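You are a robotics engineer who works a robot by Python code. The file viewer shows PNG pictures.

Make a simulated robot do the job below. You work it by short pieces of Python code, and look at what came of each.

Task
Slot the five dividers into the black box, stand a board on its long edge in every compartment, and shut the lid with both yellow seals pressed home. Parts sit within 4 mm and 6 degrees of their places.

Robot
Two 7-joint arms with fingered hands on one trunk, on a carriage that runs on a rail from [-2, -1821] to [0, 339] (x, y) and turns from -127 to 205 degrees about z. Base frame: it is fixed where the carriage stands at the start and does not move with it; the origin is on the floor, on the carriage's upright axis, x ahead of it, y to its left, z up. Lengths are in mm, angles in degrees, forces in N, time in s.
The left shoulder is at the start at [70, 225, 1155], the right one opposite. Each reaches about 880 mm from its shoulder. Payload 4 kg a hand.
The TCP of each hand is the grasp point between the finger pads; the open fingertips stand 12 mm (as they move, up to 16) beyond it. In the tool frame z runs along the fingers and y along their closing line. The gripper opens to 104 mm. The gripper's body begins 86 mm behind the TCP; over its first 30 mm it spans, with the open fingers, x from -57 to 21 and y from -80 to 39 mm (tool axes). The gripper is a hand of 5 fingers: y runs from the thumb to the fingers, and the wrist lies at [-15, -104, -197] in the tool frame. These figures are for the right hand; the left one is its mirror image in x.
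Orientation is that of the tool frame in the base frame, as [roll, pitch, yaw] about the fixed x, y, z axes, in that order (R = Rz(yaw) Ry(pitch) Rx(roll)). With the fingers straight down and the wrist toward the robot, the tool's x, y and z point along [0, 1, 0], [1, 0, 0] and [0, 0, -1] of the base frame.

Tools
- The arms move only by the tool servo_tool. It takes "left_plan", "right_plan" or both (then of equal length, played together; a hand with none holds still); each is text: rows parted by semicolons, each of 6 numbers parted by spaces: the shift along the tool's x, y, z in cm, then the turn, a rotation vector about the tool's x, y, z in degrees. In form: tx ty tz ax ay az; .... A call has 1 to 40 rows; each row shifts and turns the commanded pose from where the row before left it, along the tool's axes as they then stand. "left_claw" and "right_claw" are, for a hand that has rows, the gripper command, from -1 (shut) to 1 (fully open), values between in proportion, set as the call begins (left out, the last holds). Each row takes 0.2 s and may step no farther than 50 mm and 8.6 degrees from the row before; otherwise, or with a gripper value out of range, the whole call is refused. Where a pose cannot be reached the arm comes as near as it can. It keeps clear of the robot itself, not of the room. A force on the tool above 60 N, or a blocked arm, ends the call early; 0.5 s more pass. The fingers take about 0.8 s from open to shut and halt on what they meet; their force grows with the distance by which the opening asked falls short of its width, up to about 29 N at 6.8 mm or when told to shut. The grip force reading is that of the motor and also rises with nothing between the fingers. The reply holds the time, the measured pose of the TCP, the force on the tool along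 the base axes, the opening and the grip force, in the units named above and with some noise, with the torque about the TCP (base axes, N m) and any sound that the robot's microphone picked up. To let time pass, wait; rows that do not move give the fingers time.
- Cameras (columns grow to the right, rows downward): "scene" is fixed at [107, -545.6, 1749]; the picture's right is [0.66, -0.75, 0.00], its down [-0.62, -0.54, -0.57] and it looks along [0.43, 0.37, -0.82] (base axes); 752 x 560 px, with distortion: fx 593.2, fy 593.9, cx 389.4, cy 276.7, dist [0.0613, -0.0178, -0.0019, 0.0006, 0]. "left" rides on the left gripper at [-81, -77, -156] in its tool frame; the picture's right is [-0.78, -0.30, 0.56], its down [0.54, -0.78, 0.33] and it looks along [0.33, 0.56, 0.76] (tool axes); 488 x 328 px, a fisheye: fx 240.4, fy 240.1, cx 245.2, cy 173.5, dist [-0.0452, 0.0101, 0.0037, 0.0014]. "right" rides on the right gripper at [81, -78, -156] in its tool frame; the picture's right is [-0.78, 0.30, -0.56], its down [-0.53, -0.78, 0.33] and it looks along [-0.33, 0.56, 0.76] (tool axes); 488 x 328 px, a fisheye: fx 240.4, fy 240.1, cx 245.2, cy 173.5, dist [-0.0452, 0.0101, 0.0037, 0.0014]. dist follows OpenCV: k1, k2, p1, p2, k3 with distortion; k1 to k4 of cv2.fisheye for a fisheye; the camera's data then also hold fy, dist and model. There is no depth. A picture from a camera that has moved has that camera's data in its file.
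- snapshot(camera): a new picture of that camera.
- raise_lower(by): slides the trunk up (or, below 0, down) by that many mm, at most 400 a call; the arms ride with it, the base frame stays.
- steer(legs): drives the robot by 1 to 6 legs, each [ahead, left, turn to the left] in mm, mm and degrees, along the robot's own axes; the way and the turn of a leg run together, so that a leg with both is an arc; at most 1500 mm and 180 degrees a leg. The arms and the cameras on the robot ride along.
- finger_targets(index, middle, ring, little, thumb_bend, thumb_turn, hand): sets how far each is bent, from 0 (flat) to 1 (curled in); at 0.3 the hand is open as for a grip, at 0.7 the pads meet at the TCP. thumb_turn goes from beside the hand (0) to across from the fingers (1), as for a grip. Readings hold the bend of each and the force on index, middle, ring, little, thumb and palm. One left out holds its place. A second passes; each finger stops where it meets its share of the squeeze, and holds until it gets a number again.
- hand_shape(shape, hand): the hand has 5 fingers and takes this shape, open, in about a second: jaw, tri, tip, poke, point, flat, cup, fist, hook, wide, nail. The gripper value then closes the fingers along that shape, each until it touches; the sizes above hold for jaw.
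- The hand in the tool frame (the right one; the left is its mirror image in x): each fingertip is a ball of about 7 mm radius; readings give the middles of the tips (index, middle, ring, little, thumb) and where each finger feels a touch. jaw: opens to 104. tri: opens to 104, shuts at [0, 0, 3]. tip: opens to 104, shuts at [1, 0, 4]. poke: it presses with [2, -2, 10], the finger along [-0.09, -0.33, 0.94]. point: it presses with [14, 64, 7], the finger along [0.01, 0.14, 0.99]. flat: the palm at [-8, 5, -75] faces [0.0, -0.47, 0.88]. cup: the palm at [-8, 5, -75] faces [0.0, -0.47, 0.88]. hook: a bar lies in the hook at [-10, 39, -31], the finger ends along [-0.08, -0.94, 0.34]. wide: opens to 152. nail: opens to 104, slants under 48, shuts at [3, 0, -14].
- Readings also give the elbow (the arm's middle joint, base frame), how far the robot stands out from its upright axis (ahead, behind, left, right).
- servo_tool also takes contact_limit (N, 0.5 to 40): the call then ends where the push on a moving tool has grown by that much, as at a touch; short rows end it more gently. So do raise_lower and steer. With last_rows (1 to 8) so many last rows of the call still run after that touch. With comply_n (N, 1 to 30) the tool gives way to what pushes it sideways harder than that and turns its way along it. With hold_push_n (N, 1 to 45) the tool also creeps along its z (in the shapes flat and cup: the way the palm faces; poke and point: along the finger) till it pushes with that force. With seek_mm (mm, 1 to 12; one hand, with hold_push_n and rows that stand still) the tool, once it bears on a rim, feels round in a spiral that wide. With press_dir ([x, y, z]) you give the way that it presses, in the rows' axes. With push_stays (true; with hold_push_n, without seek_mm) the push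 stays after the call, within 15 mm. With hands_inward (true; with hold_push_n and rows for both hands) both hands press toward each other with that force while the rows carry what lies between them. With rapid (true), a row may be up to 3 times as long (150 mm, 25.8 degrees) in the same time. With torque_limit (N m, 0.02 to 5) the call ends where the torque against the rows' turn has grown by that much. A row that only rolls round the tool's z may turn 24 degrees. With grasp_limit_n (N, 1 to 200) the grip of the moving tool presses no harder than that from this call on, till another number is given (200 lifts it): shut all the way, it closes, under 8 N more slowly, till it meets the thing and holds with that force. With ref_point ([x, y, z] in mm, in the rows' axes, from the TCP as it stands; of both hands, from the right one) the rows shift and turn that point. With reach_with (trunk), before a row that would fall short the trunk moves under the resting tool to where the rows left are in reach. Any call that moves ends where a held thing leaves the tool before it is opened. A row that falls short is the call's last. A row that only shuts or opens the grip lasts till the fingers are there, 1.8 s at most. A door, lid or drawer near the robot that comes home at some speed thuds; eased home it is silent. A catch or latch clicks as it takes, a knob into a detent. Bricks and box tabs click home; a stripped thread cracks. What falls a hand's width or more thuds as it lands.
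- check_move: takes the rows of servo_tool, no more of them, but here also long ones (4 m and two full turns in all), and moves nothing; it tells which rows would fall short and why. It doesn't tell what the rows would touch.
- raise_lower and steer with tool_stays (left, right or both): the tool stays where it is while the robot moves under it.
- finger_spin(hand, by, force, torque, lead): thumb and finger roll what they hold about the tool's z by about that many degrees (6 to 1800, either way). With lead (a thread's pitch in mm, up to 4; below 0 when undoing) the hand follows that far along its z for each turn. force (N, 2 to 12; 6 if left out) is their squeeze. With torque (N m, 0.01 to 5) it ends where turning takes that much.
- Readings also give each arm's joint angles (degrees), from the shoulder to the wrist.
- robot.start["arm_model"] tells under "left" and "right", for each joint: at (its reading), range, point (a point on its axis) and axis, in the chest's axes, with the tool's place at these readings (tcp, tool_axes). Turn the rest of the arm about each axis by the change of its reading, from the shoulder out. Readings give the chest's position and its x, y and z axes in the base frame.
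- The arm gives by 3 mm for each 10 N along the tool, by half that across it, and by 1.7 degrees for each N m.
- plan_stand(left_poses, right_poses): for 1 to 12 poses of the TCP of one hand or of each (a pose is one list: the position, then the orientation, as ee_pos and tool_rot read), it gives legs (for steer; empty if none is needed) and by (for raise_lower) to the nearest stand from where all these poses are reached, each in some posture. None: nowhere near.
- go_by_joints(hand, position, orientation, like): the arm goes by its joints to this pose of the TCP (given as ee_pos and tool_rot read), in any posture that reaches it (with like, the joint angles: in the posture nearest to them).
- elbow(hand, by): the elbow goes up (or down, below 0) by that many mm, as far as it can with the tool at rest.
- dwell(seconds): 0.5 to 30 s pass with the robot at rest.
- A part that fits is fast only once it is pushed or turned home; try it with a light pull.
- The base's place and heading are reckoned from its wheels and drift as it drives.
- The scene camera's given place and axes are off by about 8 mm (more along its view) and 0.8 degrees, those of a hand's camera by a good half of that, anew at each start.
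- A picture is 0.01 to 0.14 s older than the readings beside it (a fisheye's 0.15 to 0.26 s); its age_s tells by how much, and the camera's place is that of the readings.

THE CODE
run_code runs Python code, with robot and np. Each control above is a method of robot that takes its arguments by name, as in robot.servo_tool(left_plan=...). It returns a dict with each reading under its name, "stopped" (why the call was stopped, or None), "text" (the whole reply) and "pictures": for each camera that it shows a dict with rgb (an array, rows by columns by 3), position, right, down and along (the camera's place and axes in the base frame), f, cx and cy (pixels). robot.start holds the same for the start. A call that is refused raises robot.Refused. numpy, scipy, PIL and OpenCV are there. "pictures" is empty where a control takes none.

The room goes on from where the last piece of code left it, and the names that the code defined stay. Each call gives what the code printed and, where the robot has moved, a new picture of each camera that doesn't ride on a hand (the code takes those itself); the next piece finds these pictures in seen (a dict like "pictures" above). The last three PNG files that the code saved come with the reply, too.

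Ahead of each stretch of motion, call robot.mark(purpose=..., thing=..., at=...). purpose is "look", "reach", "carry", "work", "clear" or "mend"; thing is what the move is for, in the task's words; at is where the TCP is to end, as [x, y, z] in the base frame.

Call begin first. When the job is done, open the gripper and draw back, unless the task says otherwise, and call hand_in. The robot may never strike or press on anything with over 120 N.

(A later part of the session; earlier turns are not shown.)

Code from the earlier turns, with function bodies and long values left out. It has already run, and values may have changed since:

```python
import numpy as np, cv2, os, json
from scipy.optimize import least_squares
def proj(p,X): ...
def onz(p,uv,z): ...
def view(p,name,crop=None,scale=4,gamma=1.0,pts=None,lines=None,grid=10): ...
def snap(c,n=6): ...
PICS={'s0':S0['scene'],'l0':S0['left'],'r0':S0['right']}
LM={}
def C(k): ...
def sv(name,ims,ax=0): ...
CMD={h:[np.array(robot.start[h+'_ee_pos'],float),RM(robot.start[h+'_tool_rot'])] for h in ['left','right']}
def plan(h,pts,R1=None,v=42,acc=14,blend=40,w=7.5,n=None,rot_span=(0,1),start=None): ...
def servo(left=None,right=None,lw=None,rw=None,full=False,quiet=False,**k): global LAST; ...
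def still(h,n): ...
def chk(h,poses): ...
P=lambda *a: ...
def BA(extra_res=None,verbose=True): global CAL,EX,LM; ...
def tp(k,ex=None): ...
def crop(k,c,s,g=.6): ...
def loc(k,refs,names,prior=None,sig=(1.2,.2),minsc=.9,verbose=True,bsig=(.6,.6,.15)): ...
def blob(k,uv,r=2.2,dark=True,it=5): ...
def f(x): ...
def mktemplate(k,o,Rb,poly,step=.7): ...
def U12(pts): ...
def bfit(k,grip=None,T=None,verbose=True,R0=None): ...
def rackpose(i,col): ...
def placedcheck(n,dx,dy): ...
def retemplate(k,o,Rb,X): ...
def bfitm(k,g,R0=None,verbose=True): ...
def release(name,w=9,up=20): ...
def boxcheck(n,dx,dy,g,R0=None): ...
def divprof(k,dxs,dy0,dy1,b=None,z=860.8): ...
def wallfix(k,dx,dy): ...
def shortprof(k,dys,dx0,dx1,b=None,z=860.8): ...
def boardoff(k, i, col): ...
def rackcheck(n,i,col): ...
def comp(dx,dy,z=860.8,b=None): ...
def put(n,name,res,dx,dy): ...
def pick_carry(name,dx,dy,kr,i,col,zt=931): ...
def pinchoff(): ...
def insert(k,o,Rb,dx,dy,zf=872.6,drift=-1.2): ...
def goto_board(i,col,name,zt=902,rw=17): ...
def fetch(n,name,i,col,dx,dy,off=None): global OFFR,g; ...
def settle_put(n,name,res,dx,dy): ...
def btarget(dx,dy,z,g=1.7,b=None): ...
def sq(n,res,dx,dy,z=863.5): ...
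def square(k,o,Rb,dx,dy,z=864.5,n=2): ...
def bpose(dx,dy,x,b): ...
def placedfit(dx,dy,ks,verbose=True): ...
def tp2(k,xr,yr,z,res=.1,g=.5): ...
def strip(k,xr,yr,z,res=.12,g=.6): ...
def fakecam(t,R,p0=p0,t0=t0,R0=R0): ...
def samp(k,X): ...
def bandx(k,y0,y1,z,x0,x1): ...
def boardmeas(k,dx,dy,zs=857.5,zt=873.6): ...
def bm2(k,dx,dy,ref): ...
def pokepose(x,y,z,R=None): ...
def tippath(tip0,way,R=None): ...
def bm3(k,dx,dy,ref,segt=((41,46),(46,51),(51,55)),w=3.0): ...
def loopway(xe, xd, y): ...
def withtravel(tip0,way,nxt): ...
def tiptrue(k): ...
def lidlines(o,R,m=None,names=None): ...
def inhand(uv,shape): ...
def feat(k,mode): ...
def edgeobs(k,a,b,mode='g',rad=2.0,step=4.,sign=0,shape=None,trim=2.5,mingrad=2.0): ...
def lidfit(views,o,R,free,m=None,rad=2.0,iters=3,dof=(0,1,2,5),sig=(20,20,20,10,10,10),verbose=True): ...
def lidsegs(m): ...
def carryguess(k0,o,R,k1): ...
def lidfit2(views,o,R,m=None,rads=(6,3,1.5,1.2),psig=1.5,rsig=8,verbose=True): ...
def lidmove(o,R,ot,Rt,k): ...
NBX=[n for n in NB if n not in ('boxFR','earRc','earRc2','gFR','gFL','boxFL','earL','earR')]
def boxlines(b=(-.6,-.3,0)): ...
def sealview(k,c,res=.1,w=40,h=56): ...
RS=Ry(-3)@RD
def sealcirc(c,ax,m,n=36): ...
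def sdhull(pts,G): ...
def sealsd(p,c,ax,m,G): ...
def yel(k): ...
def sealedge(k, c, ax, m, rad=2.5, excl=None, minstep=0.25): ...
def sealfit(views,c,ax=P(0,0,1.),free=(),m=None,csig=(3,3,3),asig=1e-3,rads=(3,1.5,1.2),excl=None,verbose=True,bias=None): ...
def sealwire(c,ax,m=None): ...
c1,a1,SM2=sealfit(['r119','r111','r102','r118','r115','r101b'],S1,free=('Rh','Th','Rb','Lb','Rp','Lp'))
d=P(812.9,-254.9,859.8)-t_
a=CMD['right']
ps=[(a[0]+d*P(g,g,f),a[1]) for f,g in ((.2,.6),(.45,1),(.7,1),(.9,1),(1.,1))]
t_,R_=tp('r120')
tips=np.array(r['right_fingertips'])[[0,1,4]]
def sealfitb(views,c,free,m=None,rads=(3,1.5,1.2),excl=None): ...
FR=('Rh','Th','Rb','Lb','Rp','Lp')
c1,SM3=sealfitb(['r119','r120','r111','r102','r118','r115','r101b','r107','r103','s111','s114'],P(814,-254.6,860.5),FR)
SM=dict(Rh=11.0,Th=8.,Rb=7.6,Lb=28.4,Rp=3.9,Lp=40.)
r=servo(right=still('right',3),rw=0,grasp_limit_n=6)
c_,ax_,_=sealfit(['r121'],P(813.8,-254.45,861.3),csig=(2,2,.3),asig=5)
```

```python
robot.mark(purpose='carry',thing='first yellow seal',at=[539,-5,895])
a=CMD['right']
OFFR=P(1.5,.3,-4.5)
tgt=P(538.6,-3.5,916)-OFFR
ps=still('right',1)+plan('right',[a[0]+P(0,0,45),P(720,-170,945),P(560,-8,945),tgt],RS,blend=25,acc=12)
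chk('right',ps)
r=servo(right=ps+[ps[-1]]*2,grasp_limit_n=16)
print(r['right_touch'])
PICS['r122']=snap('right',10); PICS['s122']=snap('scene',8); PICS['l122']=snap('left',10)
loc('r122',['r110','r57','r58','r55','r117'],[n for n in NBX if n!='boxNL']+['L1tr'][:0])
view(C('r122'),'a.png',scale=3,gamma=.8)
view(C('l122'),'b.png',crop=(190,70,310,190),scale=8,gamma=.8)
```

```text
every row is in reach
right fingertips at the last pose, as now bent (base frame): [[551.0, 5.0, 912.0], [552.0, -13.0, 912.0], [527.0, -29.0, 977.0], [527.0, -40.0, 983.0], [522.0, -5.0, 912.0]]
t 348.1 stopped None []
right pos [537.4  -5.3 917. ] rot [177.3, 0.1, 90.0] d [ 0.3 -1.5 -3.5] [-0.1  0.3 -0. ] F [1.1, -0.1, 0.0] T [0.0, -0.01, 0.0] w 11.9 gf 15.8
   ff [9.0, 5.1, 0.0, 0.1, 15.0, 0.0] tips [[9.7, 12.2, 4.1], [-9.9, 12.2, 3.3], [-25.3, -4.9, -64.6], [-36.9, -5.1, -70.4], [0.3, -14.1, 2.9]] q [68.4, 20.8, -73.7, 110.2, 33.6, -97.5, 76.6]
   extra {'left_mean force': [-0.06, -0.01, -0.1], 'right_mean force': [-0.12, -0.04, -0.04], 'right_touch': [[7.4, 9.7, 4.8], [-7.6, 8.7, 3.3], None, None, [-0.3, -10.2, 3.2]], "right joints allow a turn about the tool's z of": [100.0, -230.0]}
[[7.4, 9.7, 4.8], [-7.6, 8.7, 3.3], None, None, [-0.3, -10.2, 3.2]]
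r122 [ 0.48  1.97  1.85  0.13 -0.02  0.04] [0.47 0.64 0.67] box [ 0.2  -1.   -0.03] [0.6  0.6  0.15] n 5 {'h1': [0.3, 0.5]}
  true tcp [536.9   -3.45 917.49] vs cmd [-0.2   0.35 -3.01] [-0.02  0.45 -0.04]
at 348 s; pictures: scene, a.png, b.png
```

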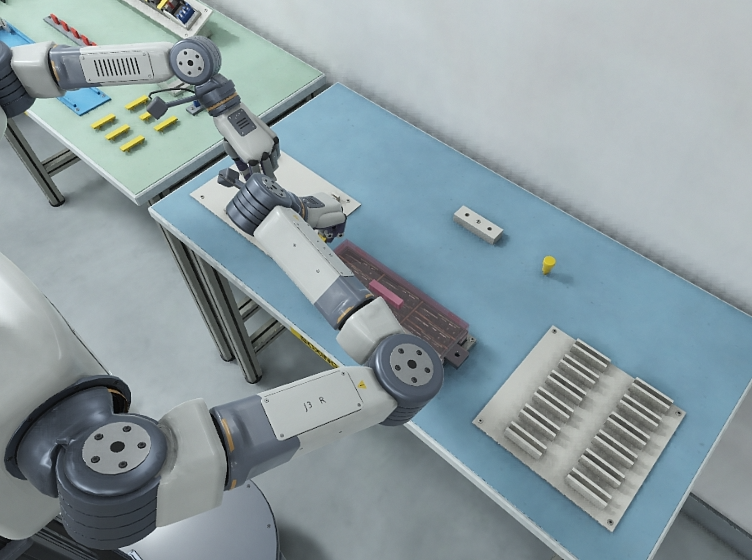

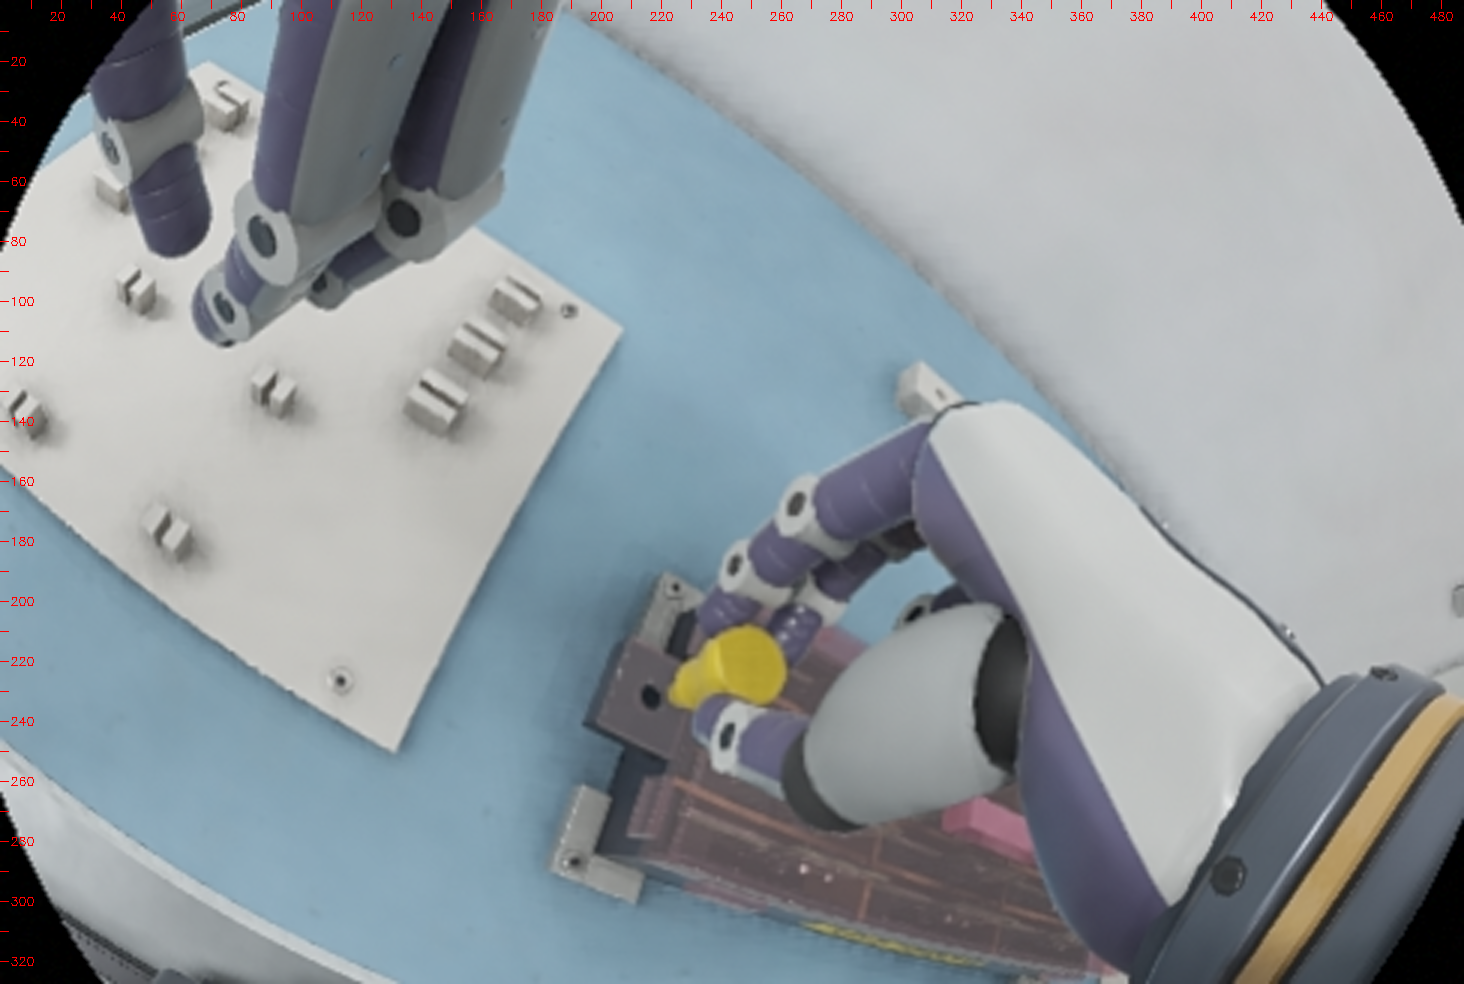

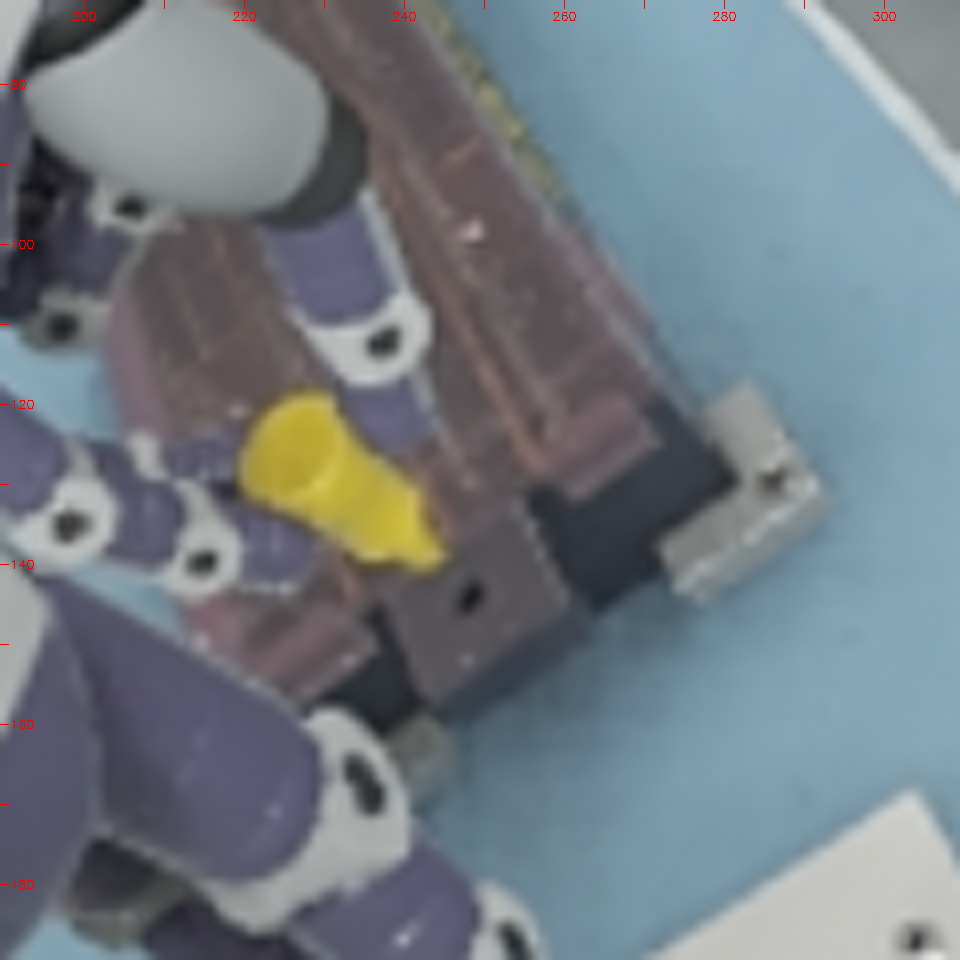

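```python
print([k for k in EX if k[0]=='l'][-6:])
pr=EX['l47'].copy(); pr[:3]+=PICS['l47']['position']-PICS['l122']['position']+ (np.array(PICS['l122']['ee'])-np.array(PICS['l47']['ee']))*0
print(PICS['l47']['position'],PICS['l122']['position'],PICS['l47']['ee'],PICS['l122']['ee'])
loc('l122',['l47','l48','l51'],['kNL','kNR','kNLe','kFL','dNR','dcNR','bNL','bcNL','dNL'],prior=pr,sig=(.5,.1))
def holefit(k,c,z,r=4.0):
    p=C(k); uv=proj(p,[c])[0]; b=blob(k,uv,r=3.0); return b,onz(p,b[:2] if len(b)>2 else b,z)
H=P(539.0,-4.4,861.6)
for k in ('r122','l122'): print(k,holefit(k,H,861.6))
t_,R_=tp('r122'); t1,R1=tp('r121'); cg=t_+R_@R1.T@(c_-t1)
print(cg)
cA,axA,_=sealfit(['r122'],cg,csig=(2,2,.5),asig=5)
cB,axB,_=sealfit(['r122','l122'],cg,csig=(2,2,2),asig=5)
circle=lambda c,r:[c+P(r*np.cos(t),r*np.sin(t),0) for t in np.linspace(0,2*np.pi,19)]
view(C('r122'),'a.png',crop=(190,195,270,260),scale=13,gamma=.7,lines=sealwire(cB,axB)+[circle(H,4.2),circle(H+P(0,0,3),5.5)])
view(C('l122'),'b.png',crop=(210,110,270,165),scale=16,gamma=.7,lines=sealwire(cB,axB)+[circle(H,4.2),circle(H+P(0,0,3),5.5)])
```

```text
['l95', 'l96', 'l97', 'l99', 'l100', 'l101']
[ 451.2  229.8 1115.3] [ 451.2  229.8 1115.2] [529.9 151.  959.9] [530.4 149.9 959.6]
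l122 [-2.06 -0.26  0.09  0.09 -0.2  -0.26] [0.38 0.3  0.44] box [ 0.2  -1.   -0.03] [0.6  0.6  0.15] n 8 {}
  true tcp [529.55 151.98 959.75] vs cmd [-0.45  1.98 -0.25] [-0.21  0.18 -0.34]
r122 (array([216.46940339, 231.81056551]), array([[539.03207443,  -3.78433993, 861.6       ]]))
l122 (array([248.38353966, 144.2213558 ]), array([[539.11135111,  -5.07376466, 861.6       ]]))
[537.23011162  -4.27490458 919.01982395]
top [537.58  -3.89 919.35] tilt(x,y deg) [-1.2  0.8] tip [538.45  -4.49 879.36] sd [0.44 0.45 0.48 2.73 2.7 ] {} [(42, 0.16, 0.34)]
top [537.29  -3.8  919.79] tilt(x,y deg) [-2.1 -0.8] tip [538.74  -3.23 879.83] sd [0.3  0.34 0.45 1.52 1.37] {} [(44, 0.12, 0.35), (35, -0.13, 0.54)]
at 348 s; pictures: a.png, b.png
```

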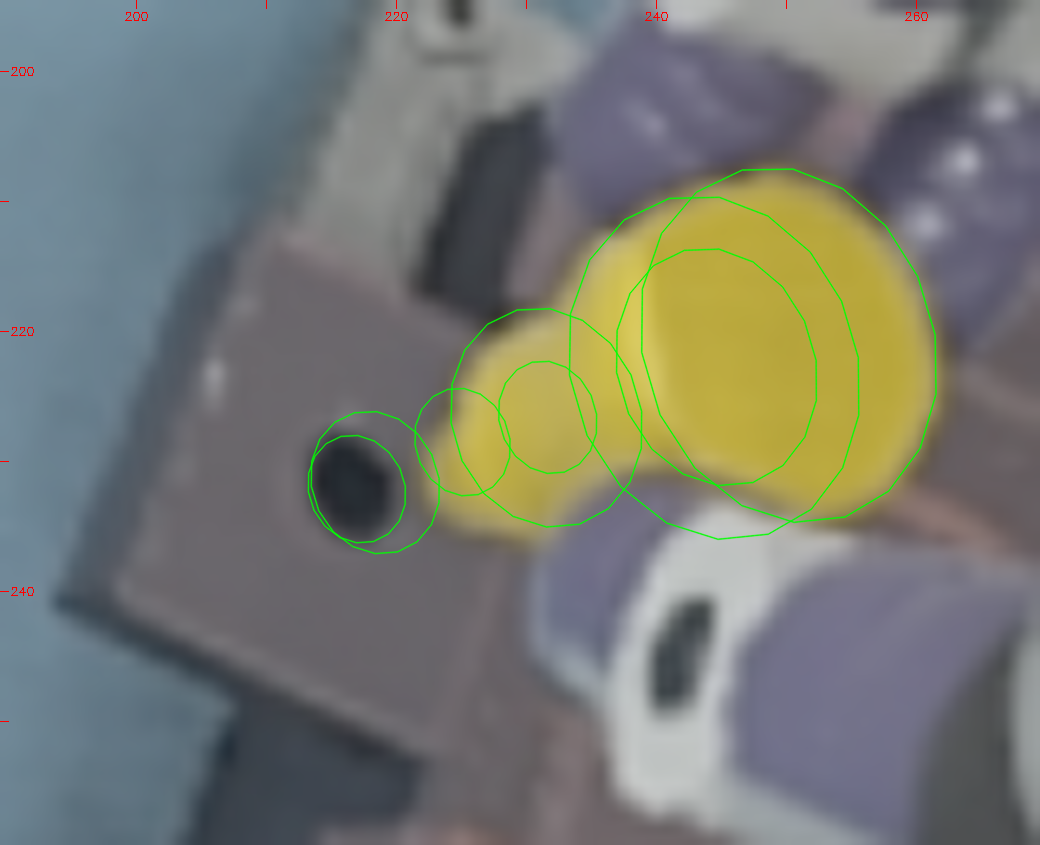

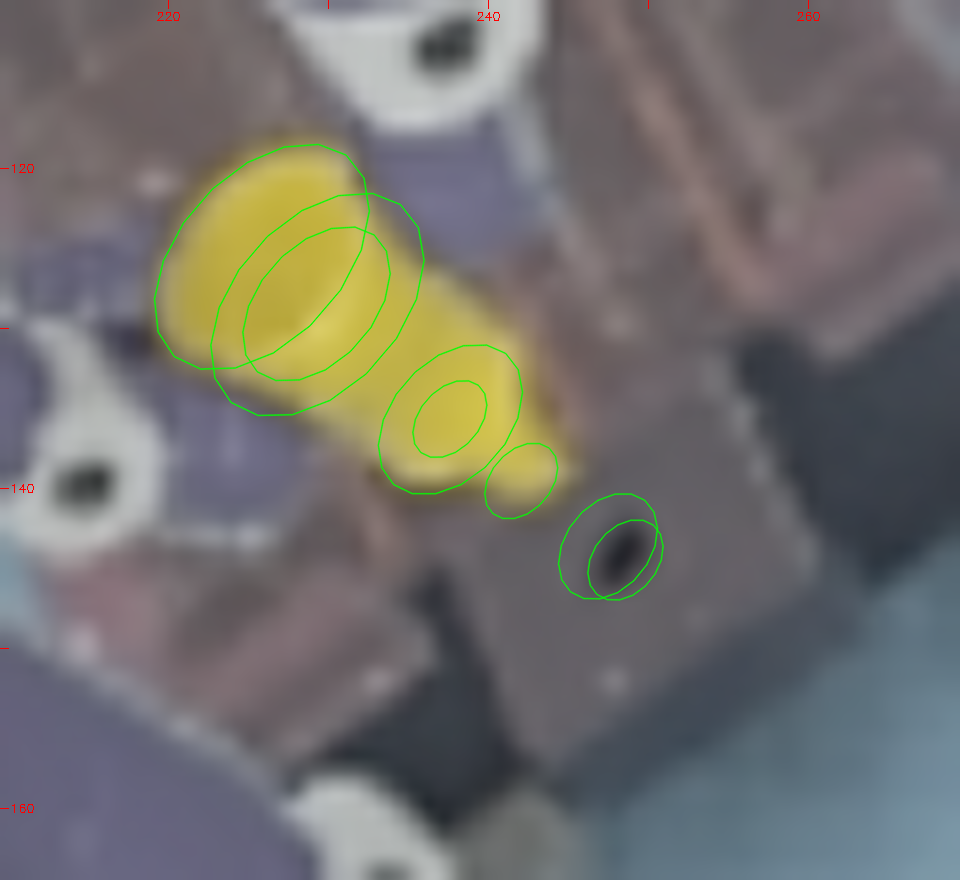

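```python
def yel(k):
    im=PICS[k]['rgb'].astype(np.float32); return (im[...,1]*.7+im[...,0]*.3-im[...,2])/130.
_se=sealedge
def sealedge(k,c,ax,m,rad=2.5,excl=None): return _se(k,c,ax,m,rad,excl,minstep=.12)
cT,SM4=sealfitb(['r119','r120','r111','r102','r118','r115','r101b','r107','r103','s111','s114'],P(814,-254.6,860.5),FR)
cT,SM5=sealfitb(['r119','r120'],cT,FR)
ex={'r122':lambda q:(q[0]>230.5 and q[0]<250 and q[1]>229),'l122':lambda q:False}
cB,axB,SM6=sealfit(['r122','l122'],cg,csig=(2,2,2),asig=8,excl=ex,free=('Rh','Th','Rb','Rp'),m=SM4)
view(C('r122'),'a.png',crop=(190,195,270,260),scale=13,gamma=.7,lines=sealwire(cB,axB,SM6))
view(C('l122'),'b.png',crop=(210,110,270,165),scale=16,gamma=.7,lines=sealwire(cB,axB,SM6))
```

```text
[ 814.  -254.5  861.2] bias [-0.41 -0.31] {'Rh': 10.99, 'Th': 8.4, 'Rb': 8.06, 'Lb': 27.64, 'Rp': 4.39, 'Lp': 38.7} [('r119', 0.03, 0.22), ('r120', 0.05, 0.32), ('r111', 0.04, 0.3), ('r102', 0.04, 0.3), ('r118', 0.13, 0.31), ('r115', 0.06, 0.28), ('r101b', 0.01, 0.26), ('r107', 0.06, 0.27), ('r103', 0.08, 0.35), ('s111', 0.05, 0.33), ('s114', 0.05, 0.33)]
[ 813.05 -253.7   863.44] bias [-0.11 -0.  ] {'Rh': 10.56, 'Th': 8.39, 'Rb': 7.65, 'Lb': 27.51, 'Rp': 3.48, 'Lp': 39.63} [('r119', 0.0, 0.17), ('r120', 0.01, 0.17)]
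top [537.56  -4.11 919.2 ] tilt(x,y deg) [0.6 0.7] tip [537.13  -4.6  880.51] sd [0.2  0.22 0.3  0.5  0.41 0.08 0.58 0.11 0.17] {'Rh': np.float64(10.59), 'Th': np.float64(8.89), 'Rb': np.float64(7.6), 'Rp': np.float64(3.7)} [(88, 0.03, 0.23), (70, -0.22, 0.36)]
at 348 s; pictures: a.png, b.png
```

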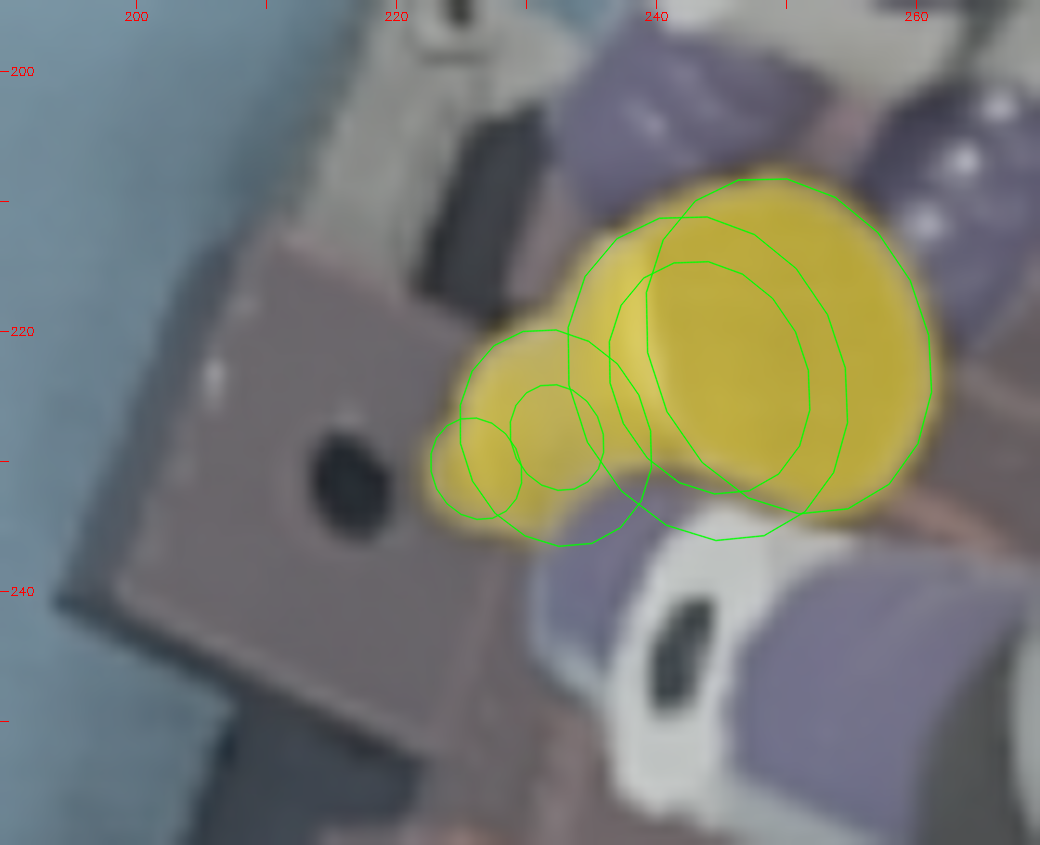

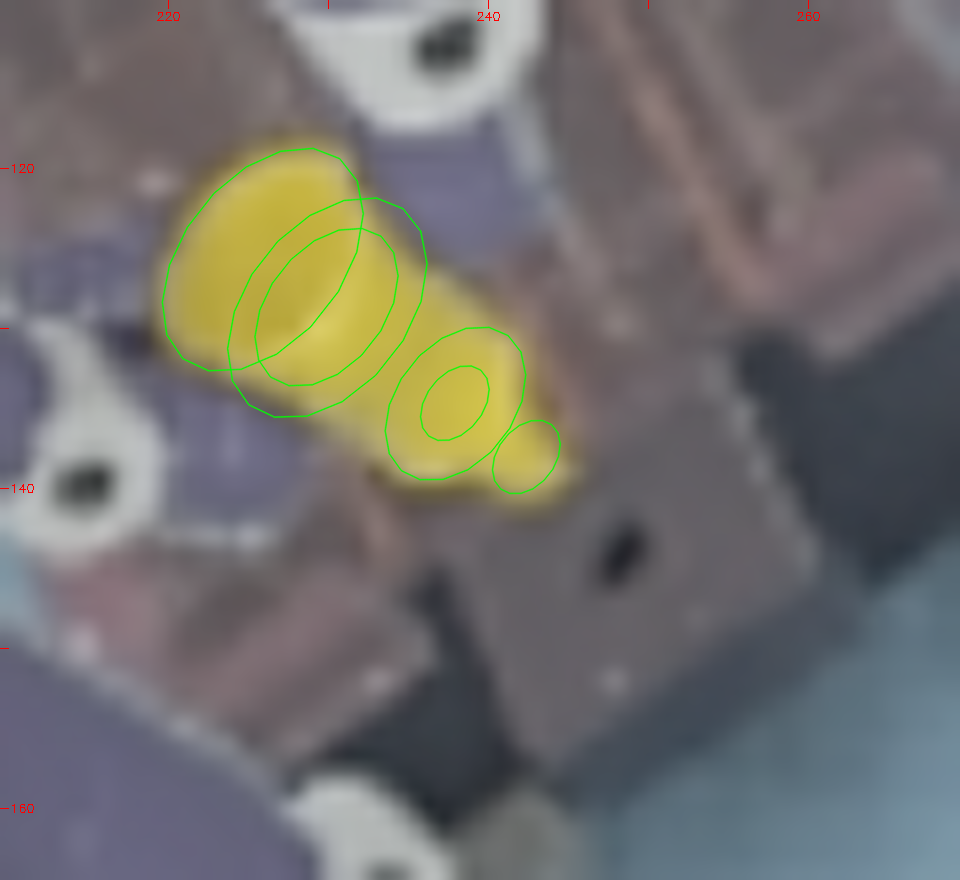

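```python
SM=dict(SM6); SM['Lp']=39.3
a=CMD['right']; d=P(1.7,.7,-13.5)
ps=[(a[0]+d*P(g,g,f),a[1]) for f,g in ((.2,.6),(.5,1),(.8,1),(1.,1))]
r=servo(right=ps+[ps[-1]]*2,contact_limit=2.5)
PICS['r123']=snap('right',10); PICS['l123']=snap('left',10)
loc('r123',['r122'],['dcFR','dNR','dcNR','kNL','kFL','kNLe','h1','blkFL'])
pr=EX['l122'].copy(); pr[:3]+=PICS['l122']['position']-PICS['l123']['position']
loc('l123',['l122'],['kNL','kNR','kNLe','kFL','dNR','dcNR','bNL','bcNL','dNL'],prior=pr,sig=(.3,.05))
cC,axC,_=sealfit(['r123','l123'],cB+d,csig=(2,2,2),asig=8,excl={'r123':ex['r122']})
H=P(538.9,-3.9,861.6)
view(C('r123'),'a.png',crop=(190,195,270,260),scale=13,gamma=.7,lines=sealwire(cC,axC)+[circle(H,4.2)])
view(C('l123'),'b.png',crop=(210,110,270,165),scale=16,gamma=.7,lines=sealwire(cC,axC)+[circle(H,4.2)])
```

```text
t 349.5 stopped None []
right pos [539.2  -3.  902.9] rot [177.5, 0.1, 90.0] d [ 0.4  0.1 -4.1] [-0.1  0.5 -0. ] F [-1.3, -0.4, 1.1] T [0.0, 0.04, 0.01] w 11.9 gf 16.1
   ff [8.9, 5.5, 0.0, 0.0, 15.8, 0.0] tips [[9.7, 12.2, 4.1], [-9.9, 12.2, 3.3], [-25.3, -4.9, -64.6], [-36.9, -5.1, -70.4], [-0.8, -14.7, 2.9]] q [67.1, 20.6, -74.7, 109.1, 32.1, -96.0, 76.7]
   extra {'left_mean force': [0.12, 0.04, -0.19], 'right_mean force': [-0.18, -0.26, 0.7], 'right_touch': [[7.2, 8.7, 4.0], [-7.5, 9.2, 2.6], None, None, [-1.4, -10.5, 3.4]], "right joints allow a turn about the tool's z of": [100.0, -230.0]}
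r123 [-1.41  1.66  2.61  0.13  0.02  0.  ] [0.36 0.52 0.47] box [ 0.2  -1.   -0.03] [0.6  0.6  0.15] n 7 {}
  true tcp [538.77  -1.36 902.92] vs cmd [-0.03  1.74 -4.08] [0.07 0.45 0.  ]
l123 [-1.86 -0.22  0.    0.09 -0.18 -0.26] [0.23 0.23 0.27] box [ 0.2  -1.   -0.03] [0.6  0.6  0.15] n 7 {}
  true tcp [529.46 152.1  959.78] vs cmd [-0.54  2.1  -0.22] [-0.22  0.18 -0.34]
top [539.27  -2.07 904.9 ] tilt(x,y deg) [0.6 0.6] tip [538.85  -2.48 865.61] sd [0.2  0.2  0.28 0.32 0.32] {} [(88, 0.05, 0.21), (66, -0.2, 0.31)]
at 350 s; pictures: scene, a.png, b.png
```

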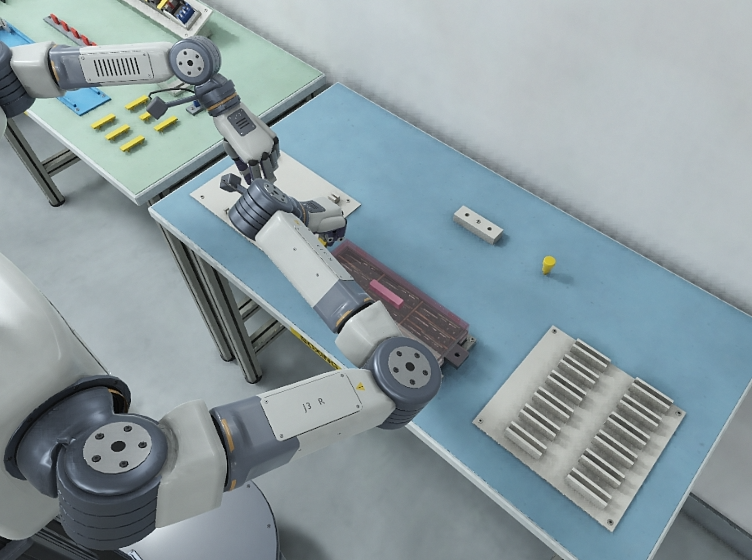

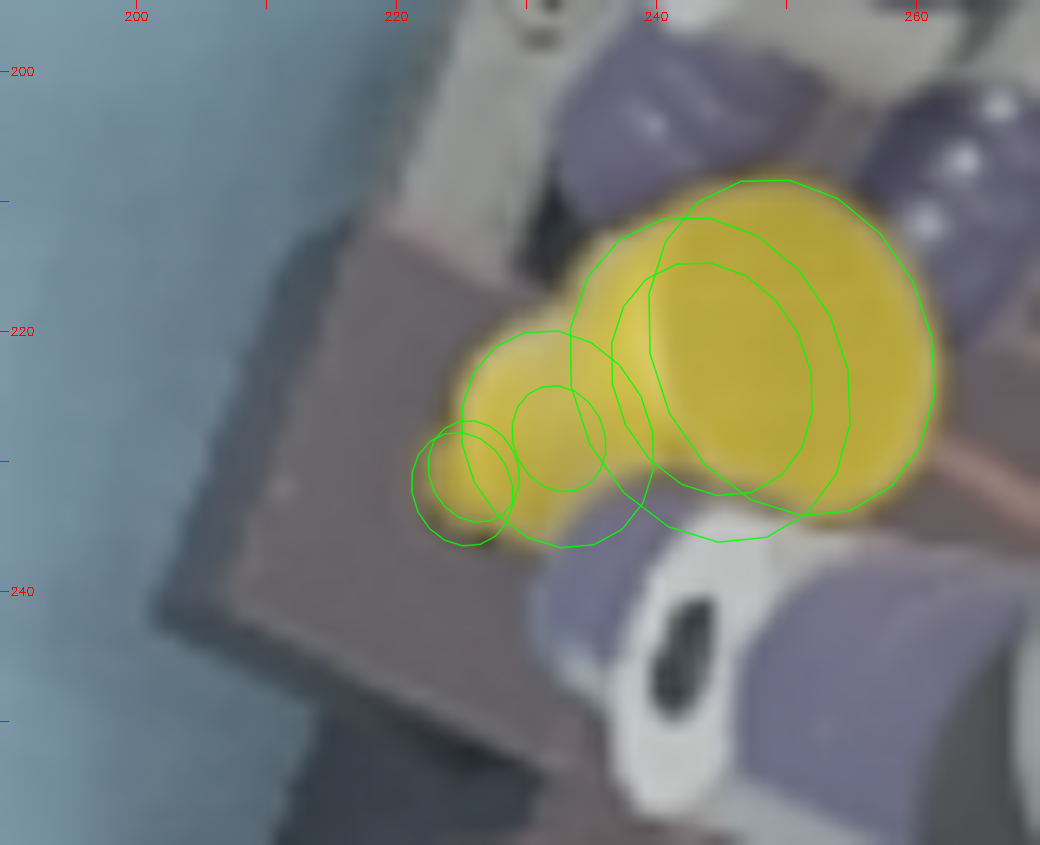

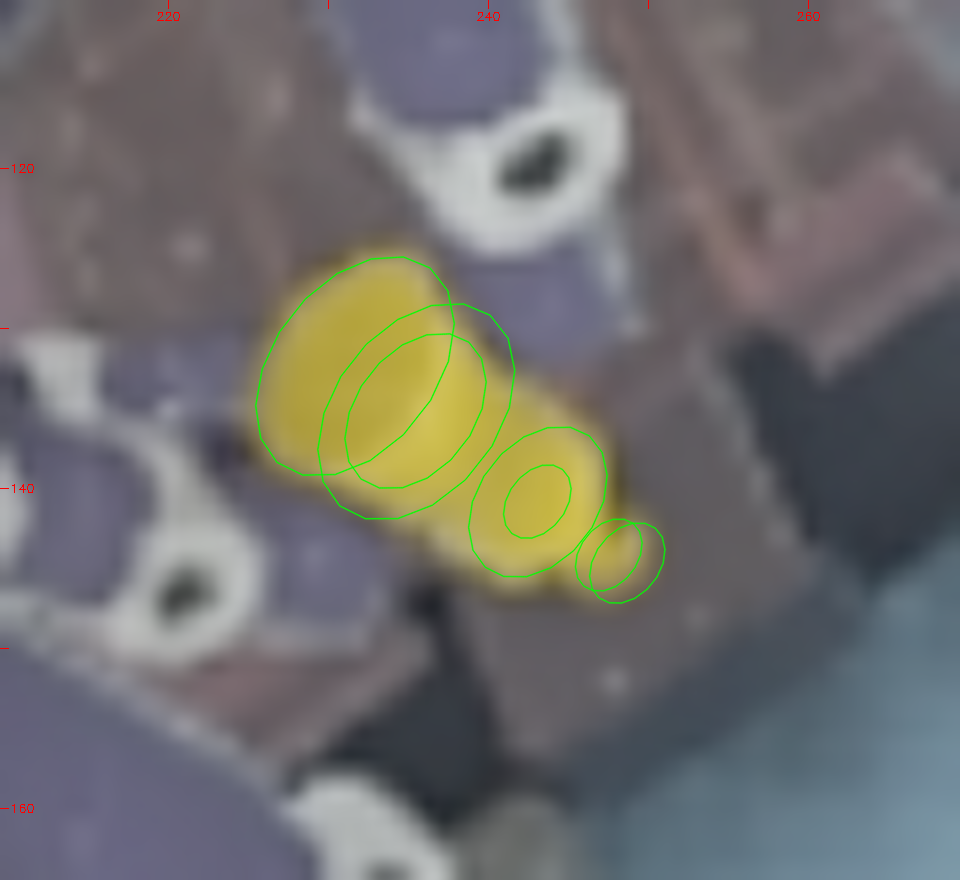

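```python
robot.mark(purpose='work',thing='first yellow seal',at=[539,-4,890])
a=CMD['right']
ps=[(a[0]+P(0,y,z),a[1]) for y,z in ((-1.4,0),(-1.4,-1),(-1.4,-2.5),(-1.4,-4),(-1.4,-5.5),(-1.4,-7),(-1.4,-8.5),(-1.4,-10),(-1.4,-11.5),(-1.4,-13))]
r=servo(right=ps+[ps[-1]]*2,contact_limit=4)
print(r['text'][:300] if 'click' in r['text'] else '')
def sealcheck(n,guess,prev,refsl='l122',names=['dcFR','dNR','dcNR','kNL','kFL','kNLe','h1','blkFL']):
    k,l='r%d'%n,'l%d'%n
    PICS[k]=snap('right',10); PICS[l]=snap('left',10)
    loc(k,prev,names)
    pr=EX[refsl].copy(); pr[:3]+=PICS[refsl]['position']-PICS[l]['position']
    loc(l,[refsl],['kNL','kNR','kNLe','kFL','dNR','dcNR','bNL','bcNL','dNL'],prior=pr,sig=(.3,.05),verbose=False)
    g=tp(k)[0]+guess
    c,ax,_=sealfit([k,l],g,csig=(2,2,2),asig=8,excl={k:ex['r122']})
    view(C(k),'a.png',crop=(190,195,270,260),scale=13,gamma=.7,lines=sealwire(c,ax))
    view(C(l),'b.png',crop=(215,115,275,170),scale=16,gamma=.7,lines=sealwire(c,ax))
    return c,ax
cD,axD=sealcheck(124,cC-tp('r123')[0],['r123','r122'])
```

```text
t 351.8 stopped stopped in row 9 (right hand): the force on the tool changed by as much as was asked; the commanded pose now lies on the row's line, as far along as the tool got []
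right pos [538.9  -4.9 896.2] rot [177.5, 0.1, 90.0] d [ 0.1 -0.4  2.2] [-0.1  0.5 -0. ] F [0.3, -0.5, 0.3] T [-0.02, -0.02, 0.03] w 10.7 gf 15.8
   ff [9.8, 8.0, 0.0, 0.0, 14.8, 0.0] tips [[10.4, 11.7, 4.8], [-8.0, 13.9, 3.8], [-25.3, -4.9, -64.6], [-36.9, -5.1, -70.4], [-0.8, -14.7, 2.9]] q [66.4, 20.8, -74.9, 109.1, 31.4, -95.5, 76.8]
   extra {'right_touch': [[6.9, 9.4, 5.0], [-6.4, 10.0, 3.9], None, None, [0.0, -9.8, 2.9]], "right joints allow a turn about the tool's z of": [90.0, -230.0], 'stopped in row 9 (right hand)': "the force on the tool changed by as much as was asked; the commanded pose now lies on the row's line, as far along as the tool got"}

r124 [ 0.7   2.61  0.72  0.18  0.07 -0.09] [0.33 0.51 0.43] box [ 0.2  -1.   -0.03] [0.6  0.6  0.15] n 7 {}
  true tcp [538.89  -2.34 896.71] vs cmd [-0.01  2.56  0.51] [ 0.13 -0.06 -0.02]
top [539.18  -2.58 898.56] tilt(x,y deg) [0.2 0.2] tip [539.02  -2.7  859.26] sd [0.24 0.25 0.32 0.51 0.52] {} [(82, -0.02, 0.29), (60, -0.22, 0.36)]
at 352 s; pictures: scene, a.png, b.png
```

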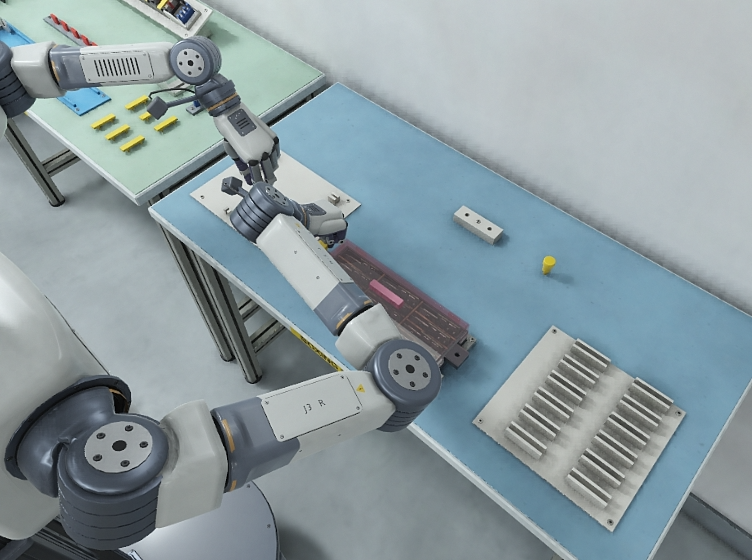

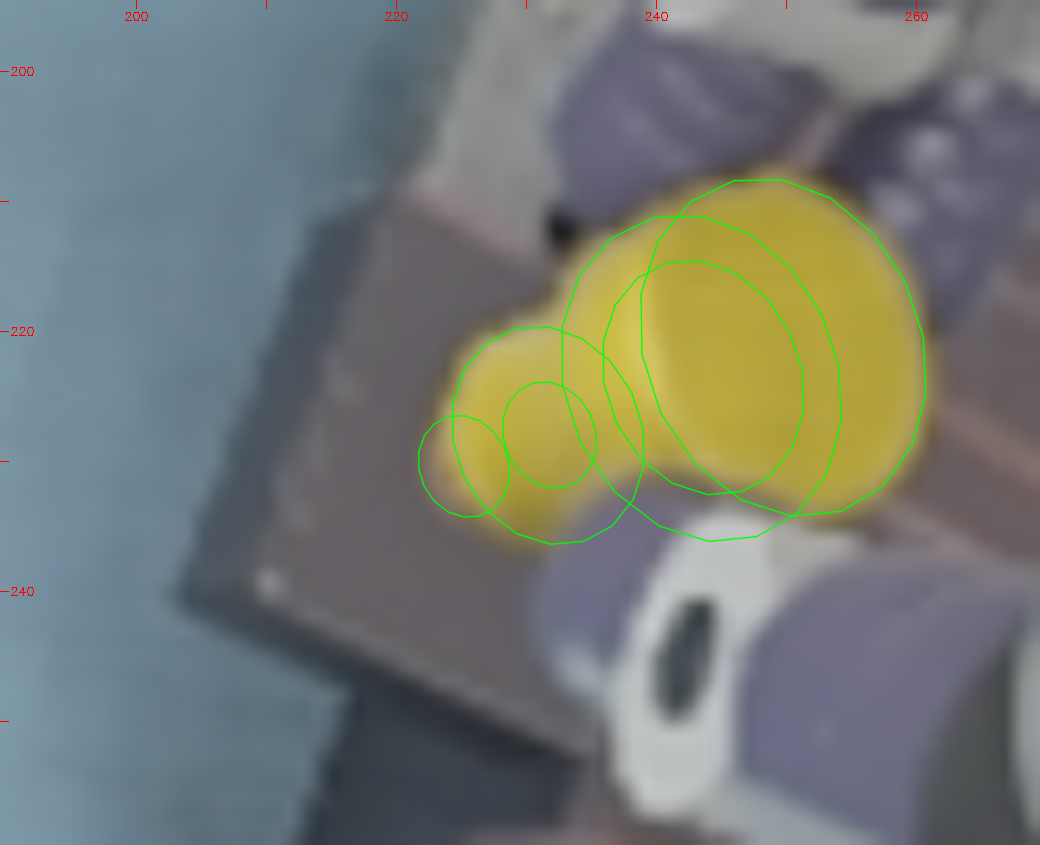

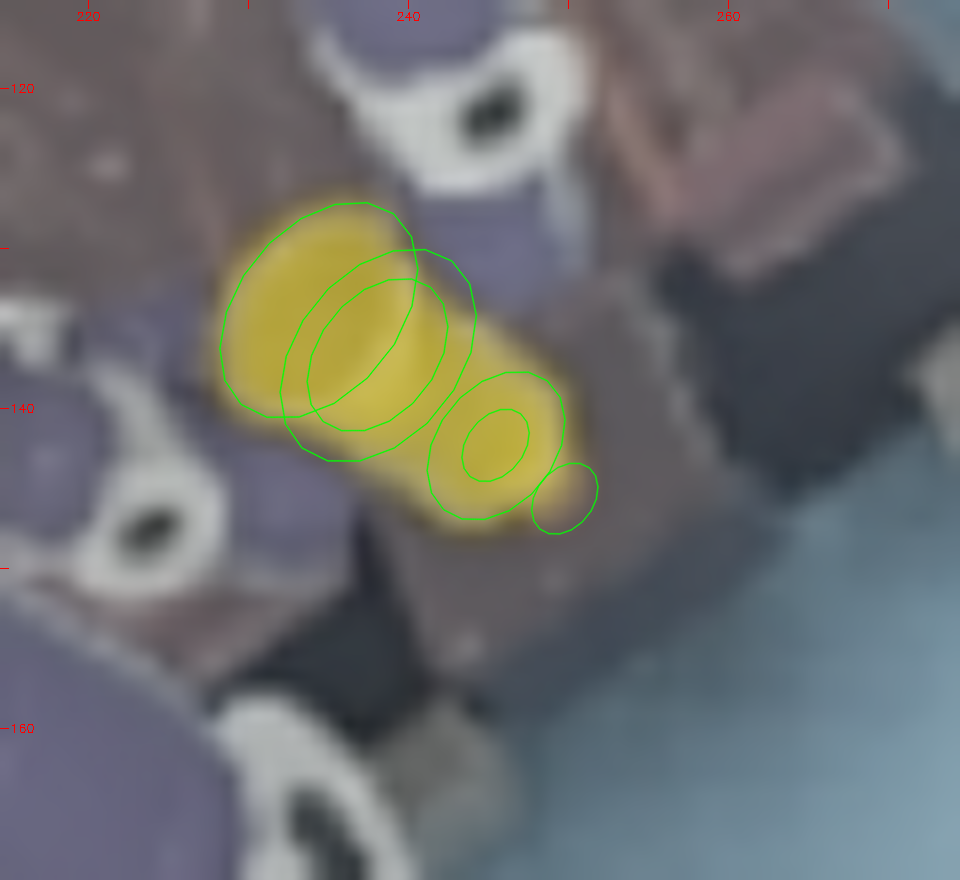

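```python
r=servo(right=still('right',8),hold_push_n=22,grasp_limit_n=22)
print({k:v for k,v in r.items() if k not in ('text','pictures') and not k.startswith(('left','right_','chest','trunk','robot','stands'))})
print(r['right_touch'])
cD,axD=sealcheck(125,cC-tp('r123')[0],['r123','r122'])
```

```text
t 353.6 stopped None [('heard', 'snap')]
right pos [539.6  -3.6 889.4] rot [176.6, -0.3, 89.9] d [ 0.7  1.3 -6.8] [ 0.4 -0.9 -0.1] F [-3.9, -3.1, 22.3] T [0.02, 0.05, -0.03] w 12.5 gf 21.8
   ff [14.5, 14.9, 0.0, 0.0, 27.0, 0.0] tips [[8.5, 11.2, 4.5], [-7.9, 12.9, 1.9], [-25.3, -4.9, -64.6], [-36.9, -5.1, -70.4], [-1.9, -14.4, 2.2]] q [65.3, 20.9, -75.4, 108.7, 29.6, -94.2, 77.0]
   extra {'left_mean force': [0.06, 0.21, -0.1], 'right_mean force': [-2.66, -1.7, 14.47], 'right_touch': [[6.7, 7.8, 4.0], [-6.1, 10.8, 2.8], None, None, [-2.3, -10.7, 2.6]], "right joints allow a turn about the tool's z of": [70.0, -230.0], 'heard': 'snap'}
{'stopped': None, 'time': 353.6, "right joints allow a turn about the tool's z of": [70.0, -230.0], 'heard': 'snap'}
[[6.7, 7.8, 4.0], [-6.1, 10.8, 2.8], None, None, [-2.3, -10.7, 2.6]]
r125 [ 0.21  1.14  1.72  0.03 -0.05  0.01] [0.32 0.49 0.43] box [ 0.2  -1.   -0.03] [0.6  0.6  0.15] n 7 {}
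  true tcp [539.29  -1.53 889.3 ] vs cmd [-0.31  2.07 -0.1 ] [0.08 0.11 0.06]
top [540.74  -4.2  889.99] tilt(x,y deg) [-2.7  1.3] tip [542.6   -5.1  850.74] sd [0.26 0.27 0.36 0.47 0.47] {} [(81, 0.07, 0.35), (55, -0.05, 0.45)]
at 354 s; pictures: scene, a.png, b.png
```

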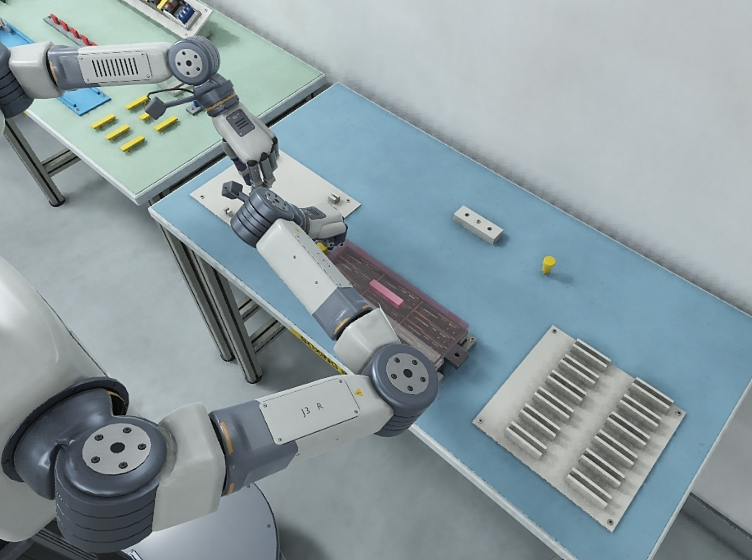

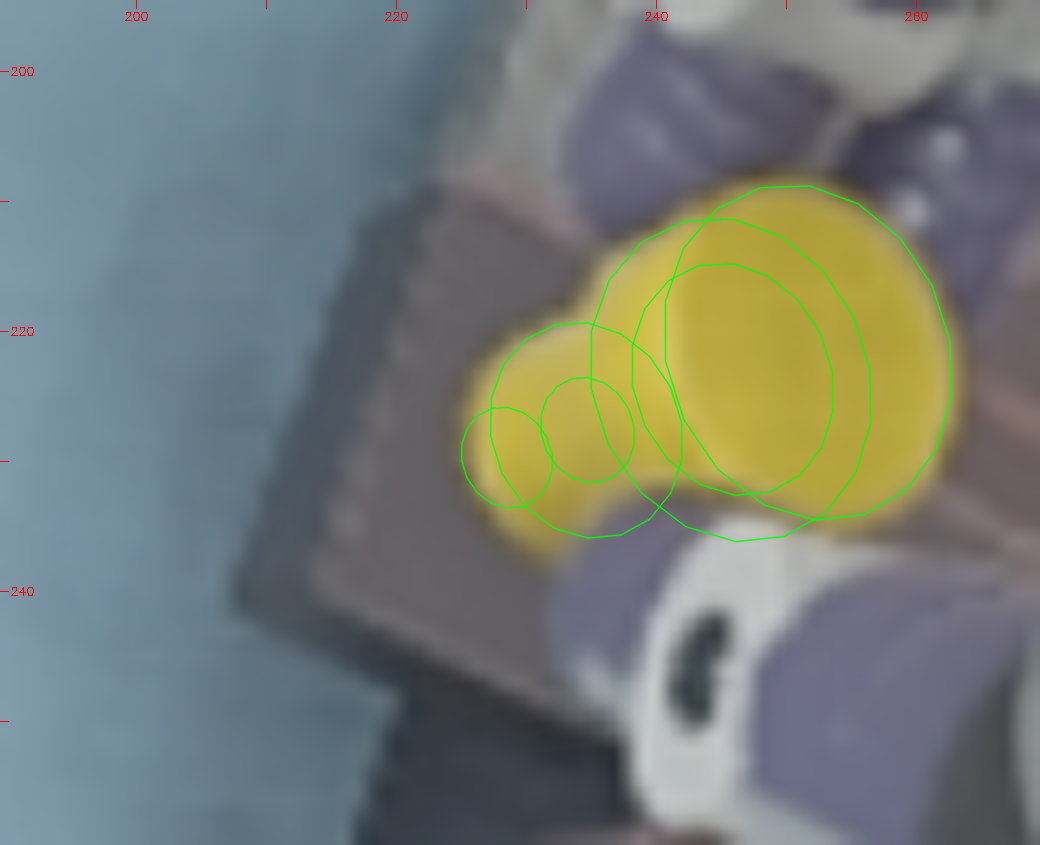

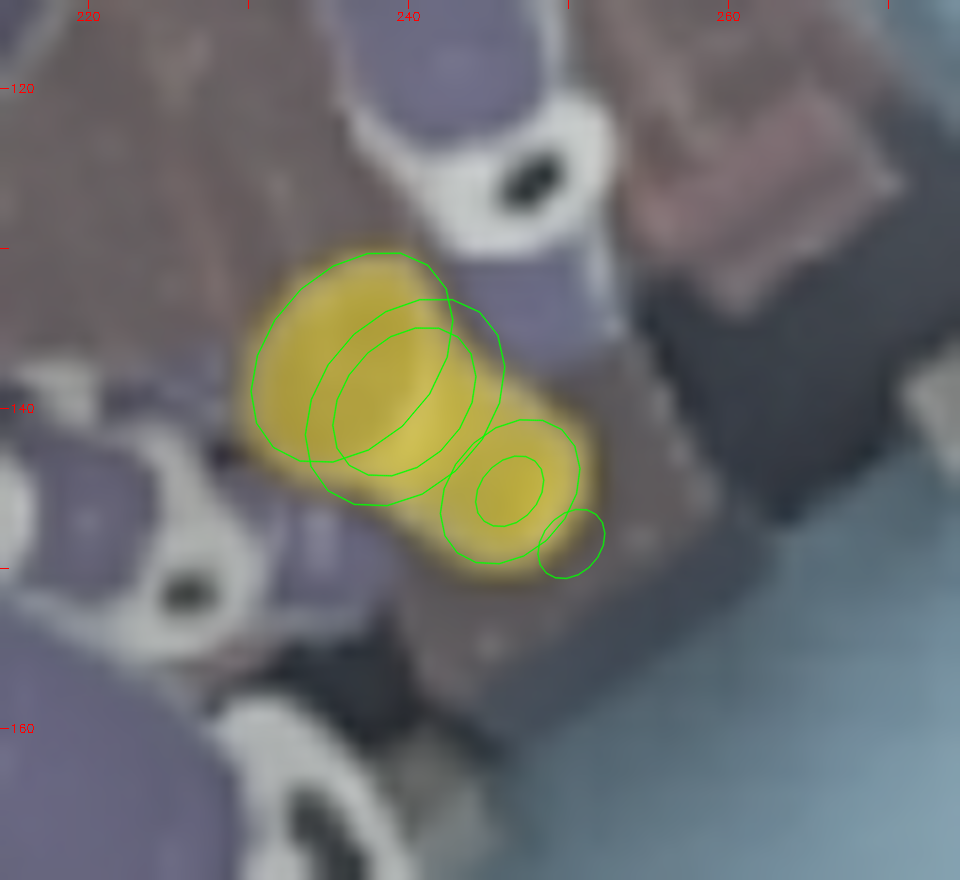

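```python
a=CMD['right']
ps=[(a[0]+P(-.3*g,-.3*g,z),a[1]) for z,g in ((2.5,.5),(5,1),(6.4,1),(7.2,1))]
r=servo(right=ps+[ps[-1]]*3)
PICS['s126']=snap('scene',8)
cD,axD=sealcheck(126,cC-tp('r123')[0],['r125','r123','r122'])
sv('c.png',[crop(k,(400,300,490,390),6,.7) for k in ('s122','s126')],1)
```

```text
t 355.1 stopped None []
right pos [538.7  -2.8 890.3] rot [176.9, -0.1, 90.0] d [-0.6  1.1 -6.3] [-0.2  0.3  0.1] F [-2.0, -0.4, 10.3] T [0.04, 0.0, -0.03] w 12.2 gf 22.0
   ff [13.7, 13.4, 0.0, 0.1, 23.6, 0.1] tips [[8.5, 11.2, 4.5], [-7.9, 12.9, 1.9], [-25.3, -4.9, -64.6], [-36.9, -5.1, -70.4], [-1.9, -14.4, 2.2]] q [65.3, 20.8, -75.2, 108.8, 29.8, -94.6, 76.8]
   extra {'left_mean force': [0.06, 0.09, -0.07], 'right_mean force': [-2.68, -1.07, 10.69], 'right_touch': [[6.5, 7.9, 3.5], [-6.1, 10.3, 2.8], None, None, [-2.0, -9.6, 3.4]], "right joints allow a turn about the tool's z of": [70.0, -230.0]}
r126 [ 0.36  1.23  0.37  0.09 -0.1  -0.09] [0.29 0.48 0.38] box [ 0.2  -1.   -0.03] [0.6  0.6  0.15] n 8 {}
  true tcp [539.34  -1.57 889.7 ] vs cmd [ 0.04  2.33 -6.9 ] [-0.04  0.25  0.11]
top [539.75  -3.24 892.18] tilt(x,y deg) [-0.6 -0.5] tip [540.13  -2.9  852.88] sd [0.25 0.26 0.32 0.58 0.58] {} [(78, 0.04, 0.28), (58, -0.24, 0.37)]
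at 355 s; pictures: scene, a.png, b.png, c.png
```

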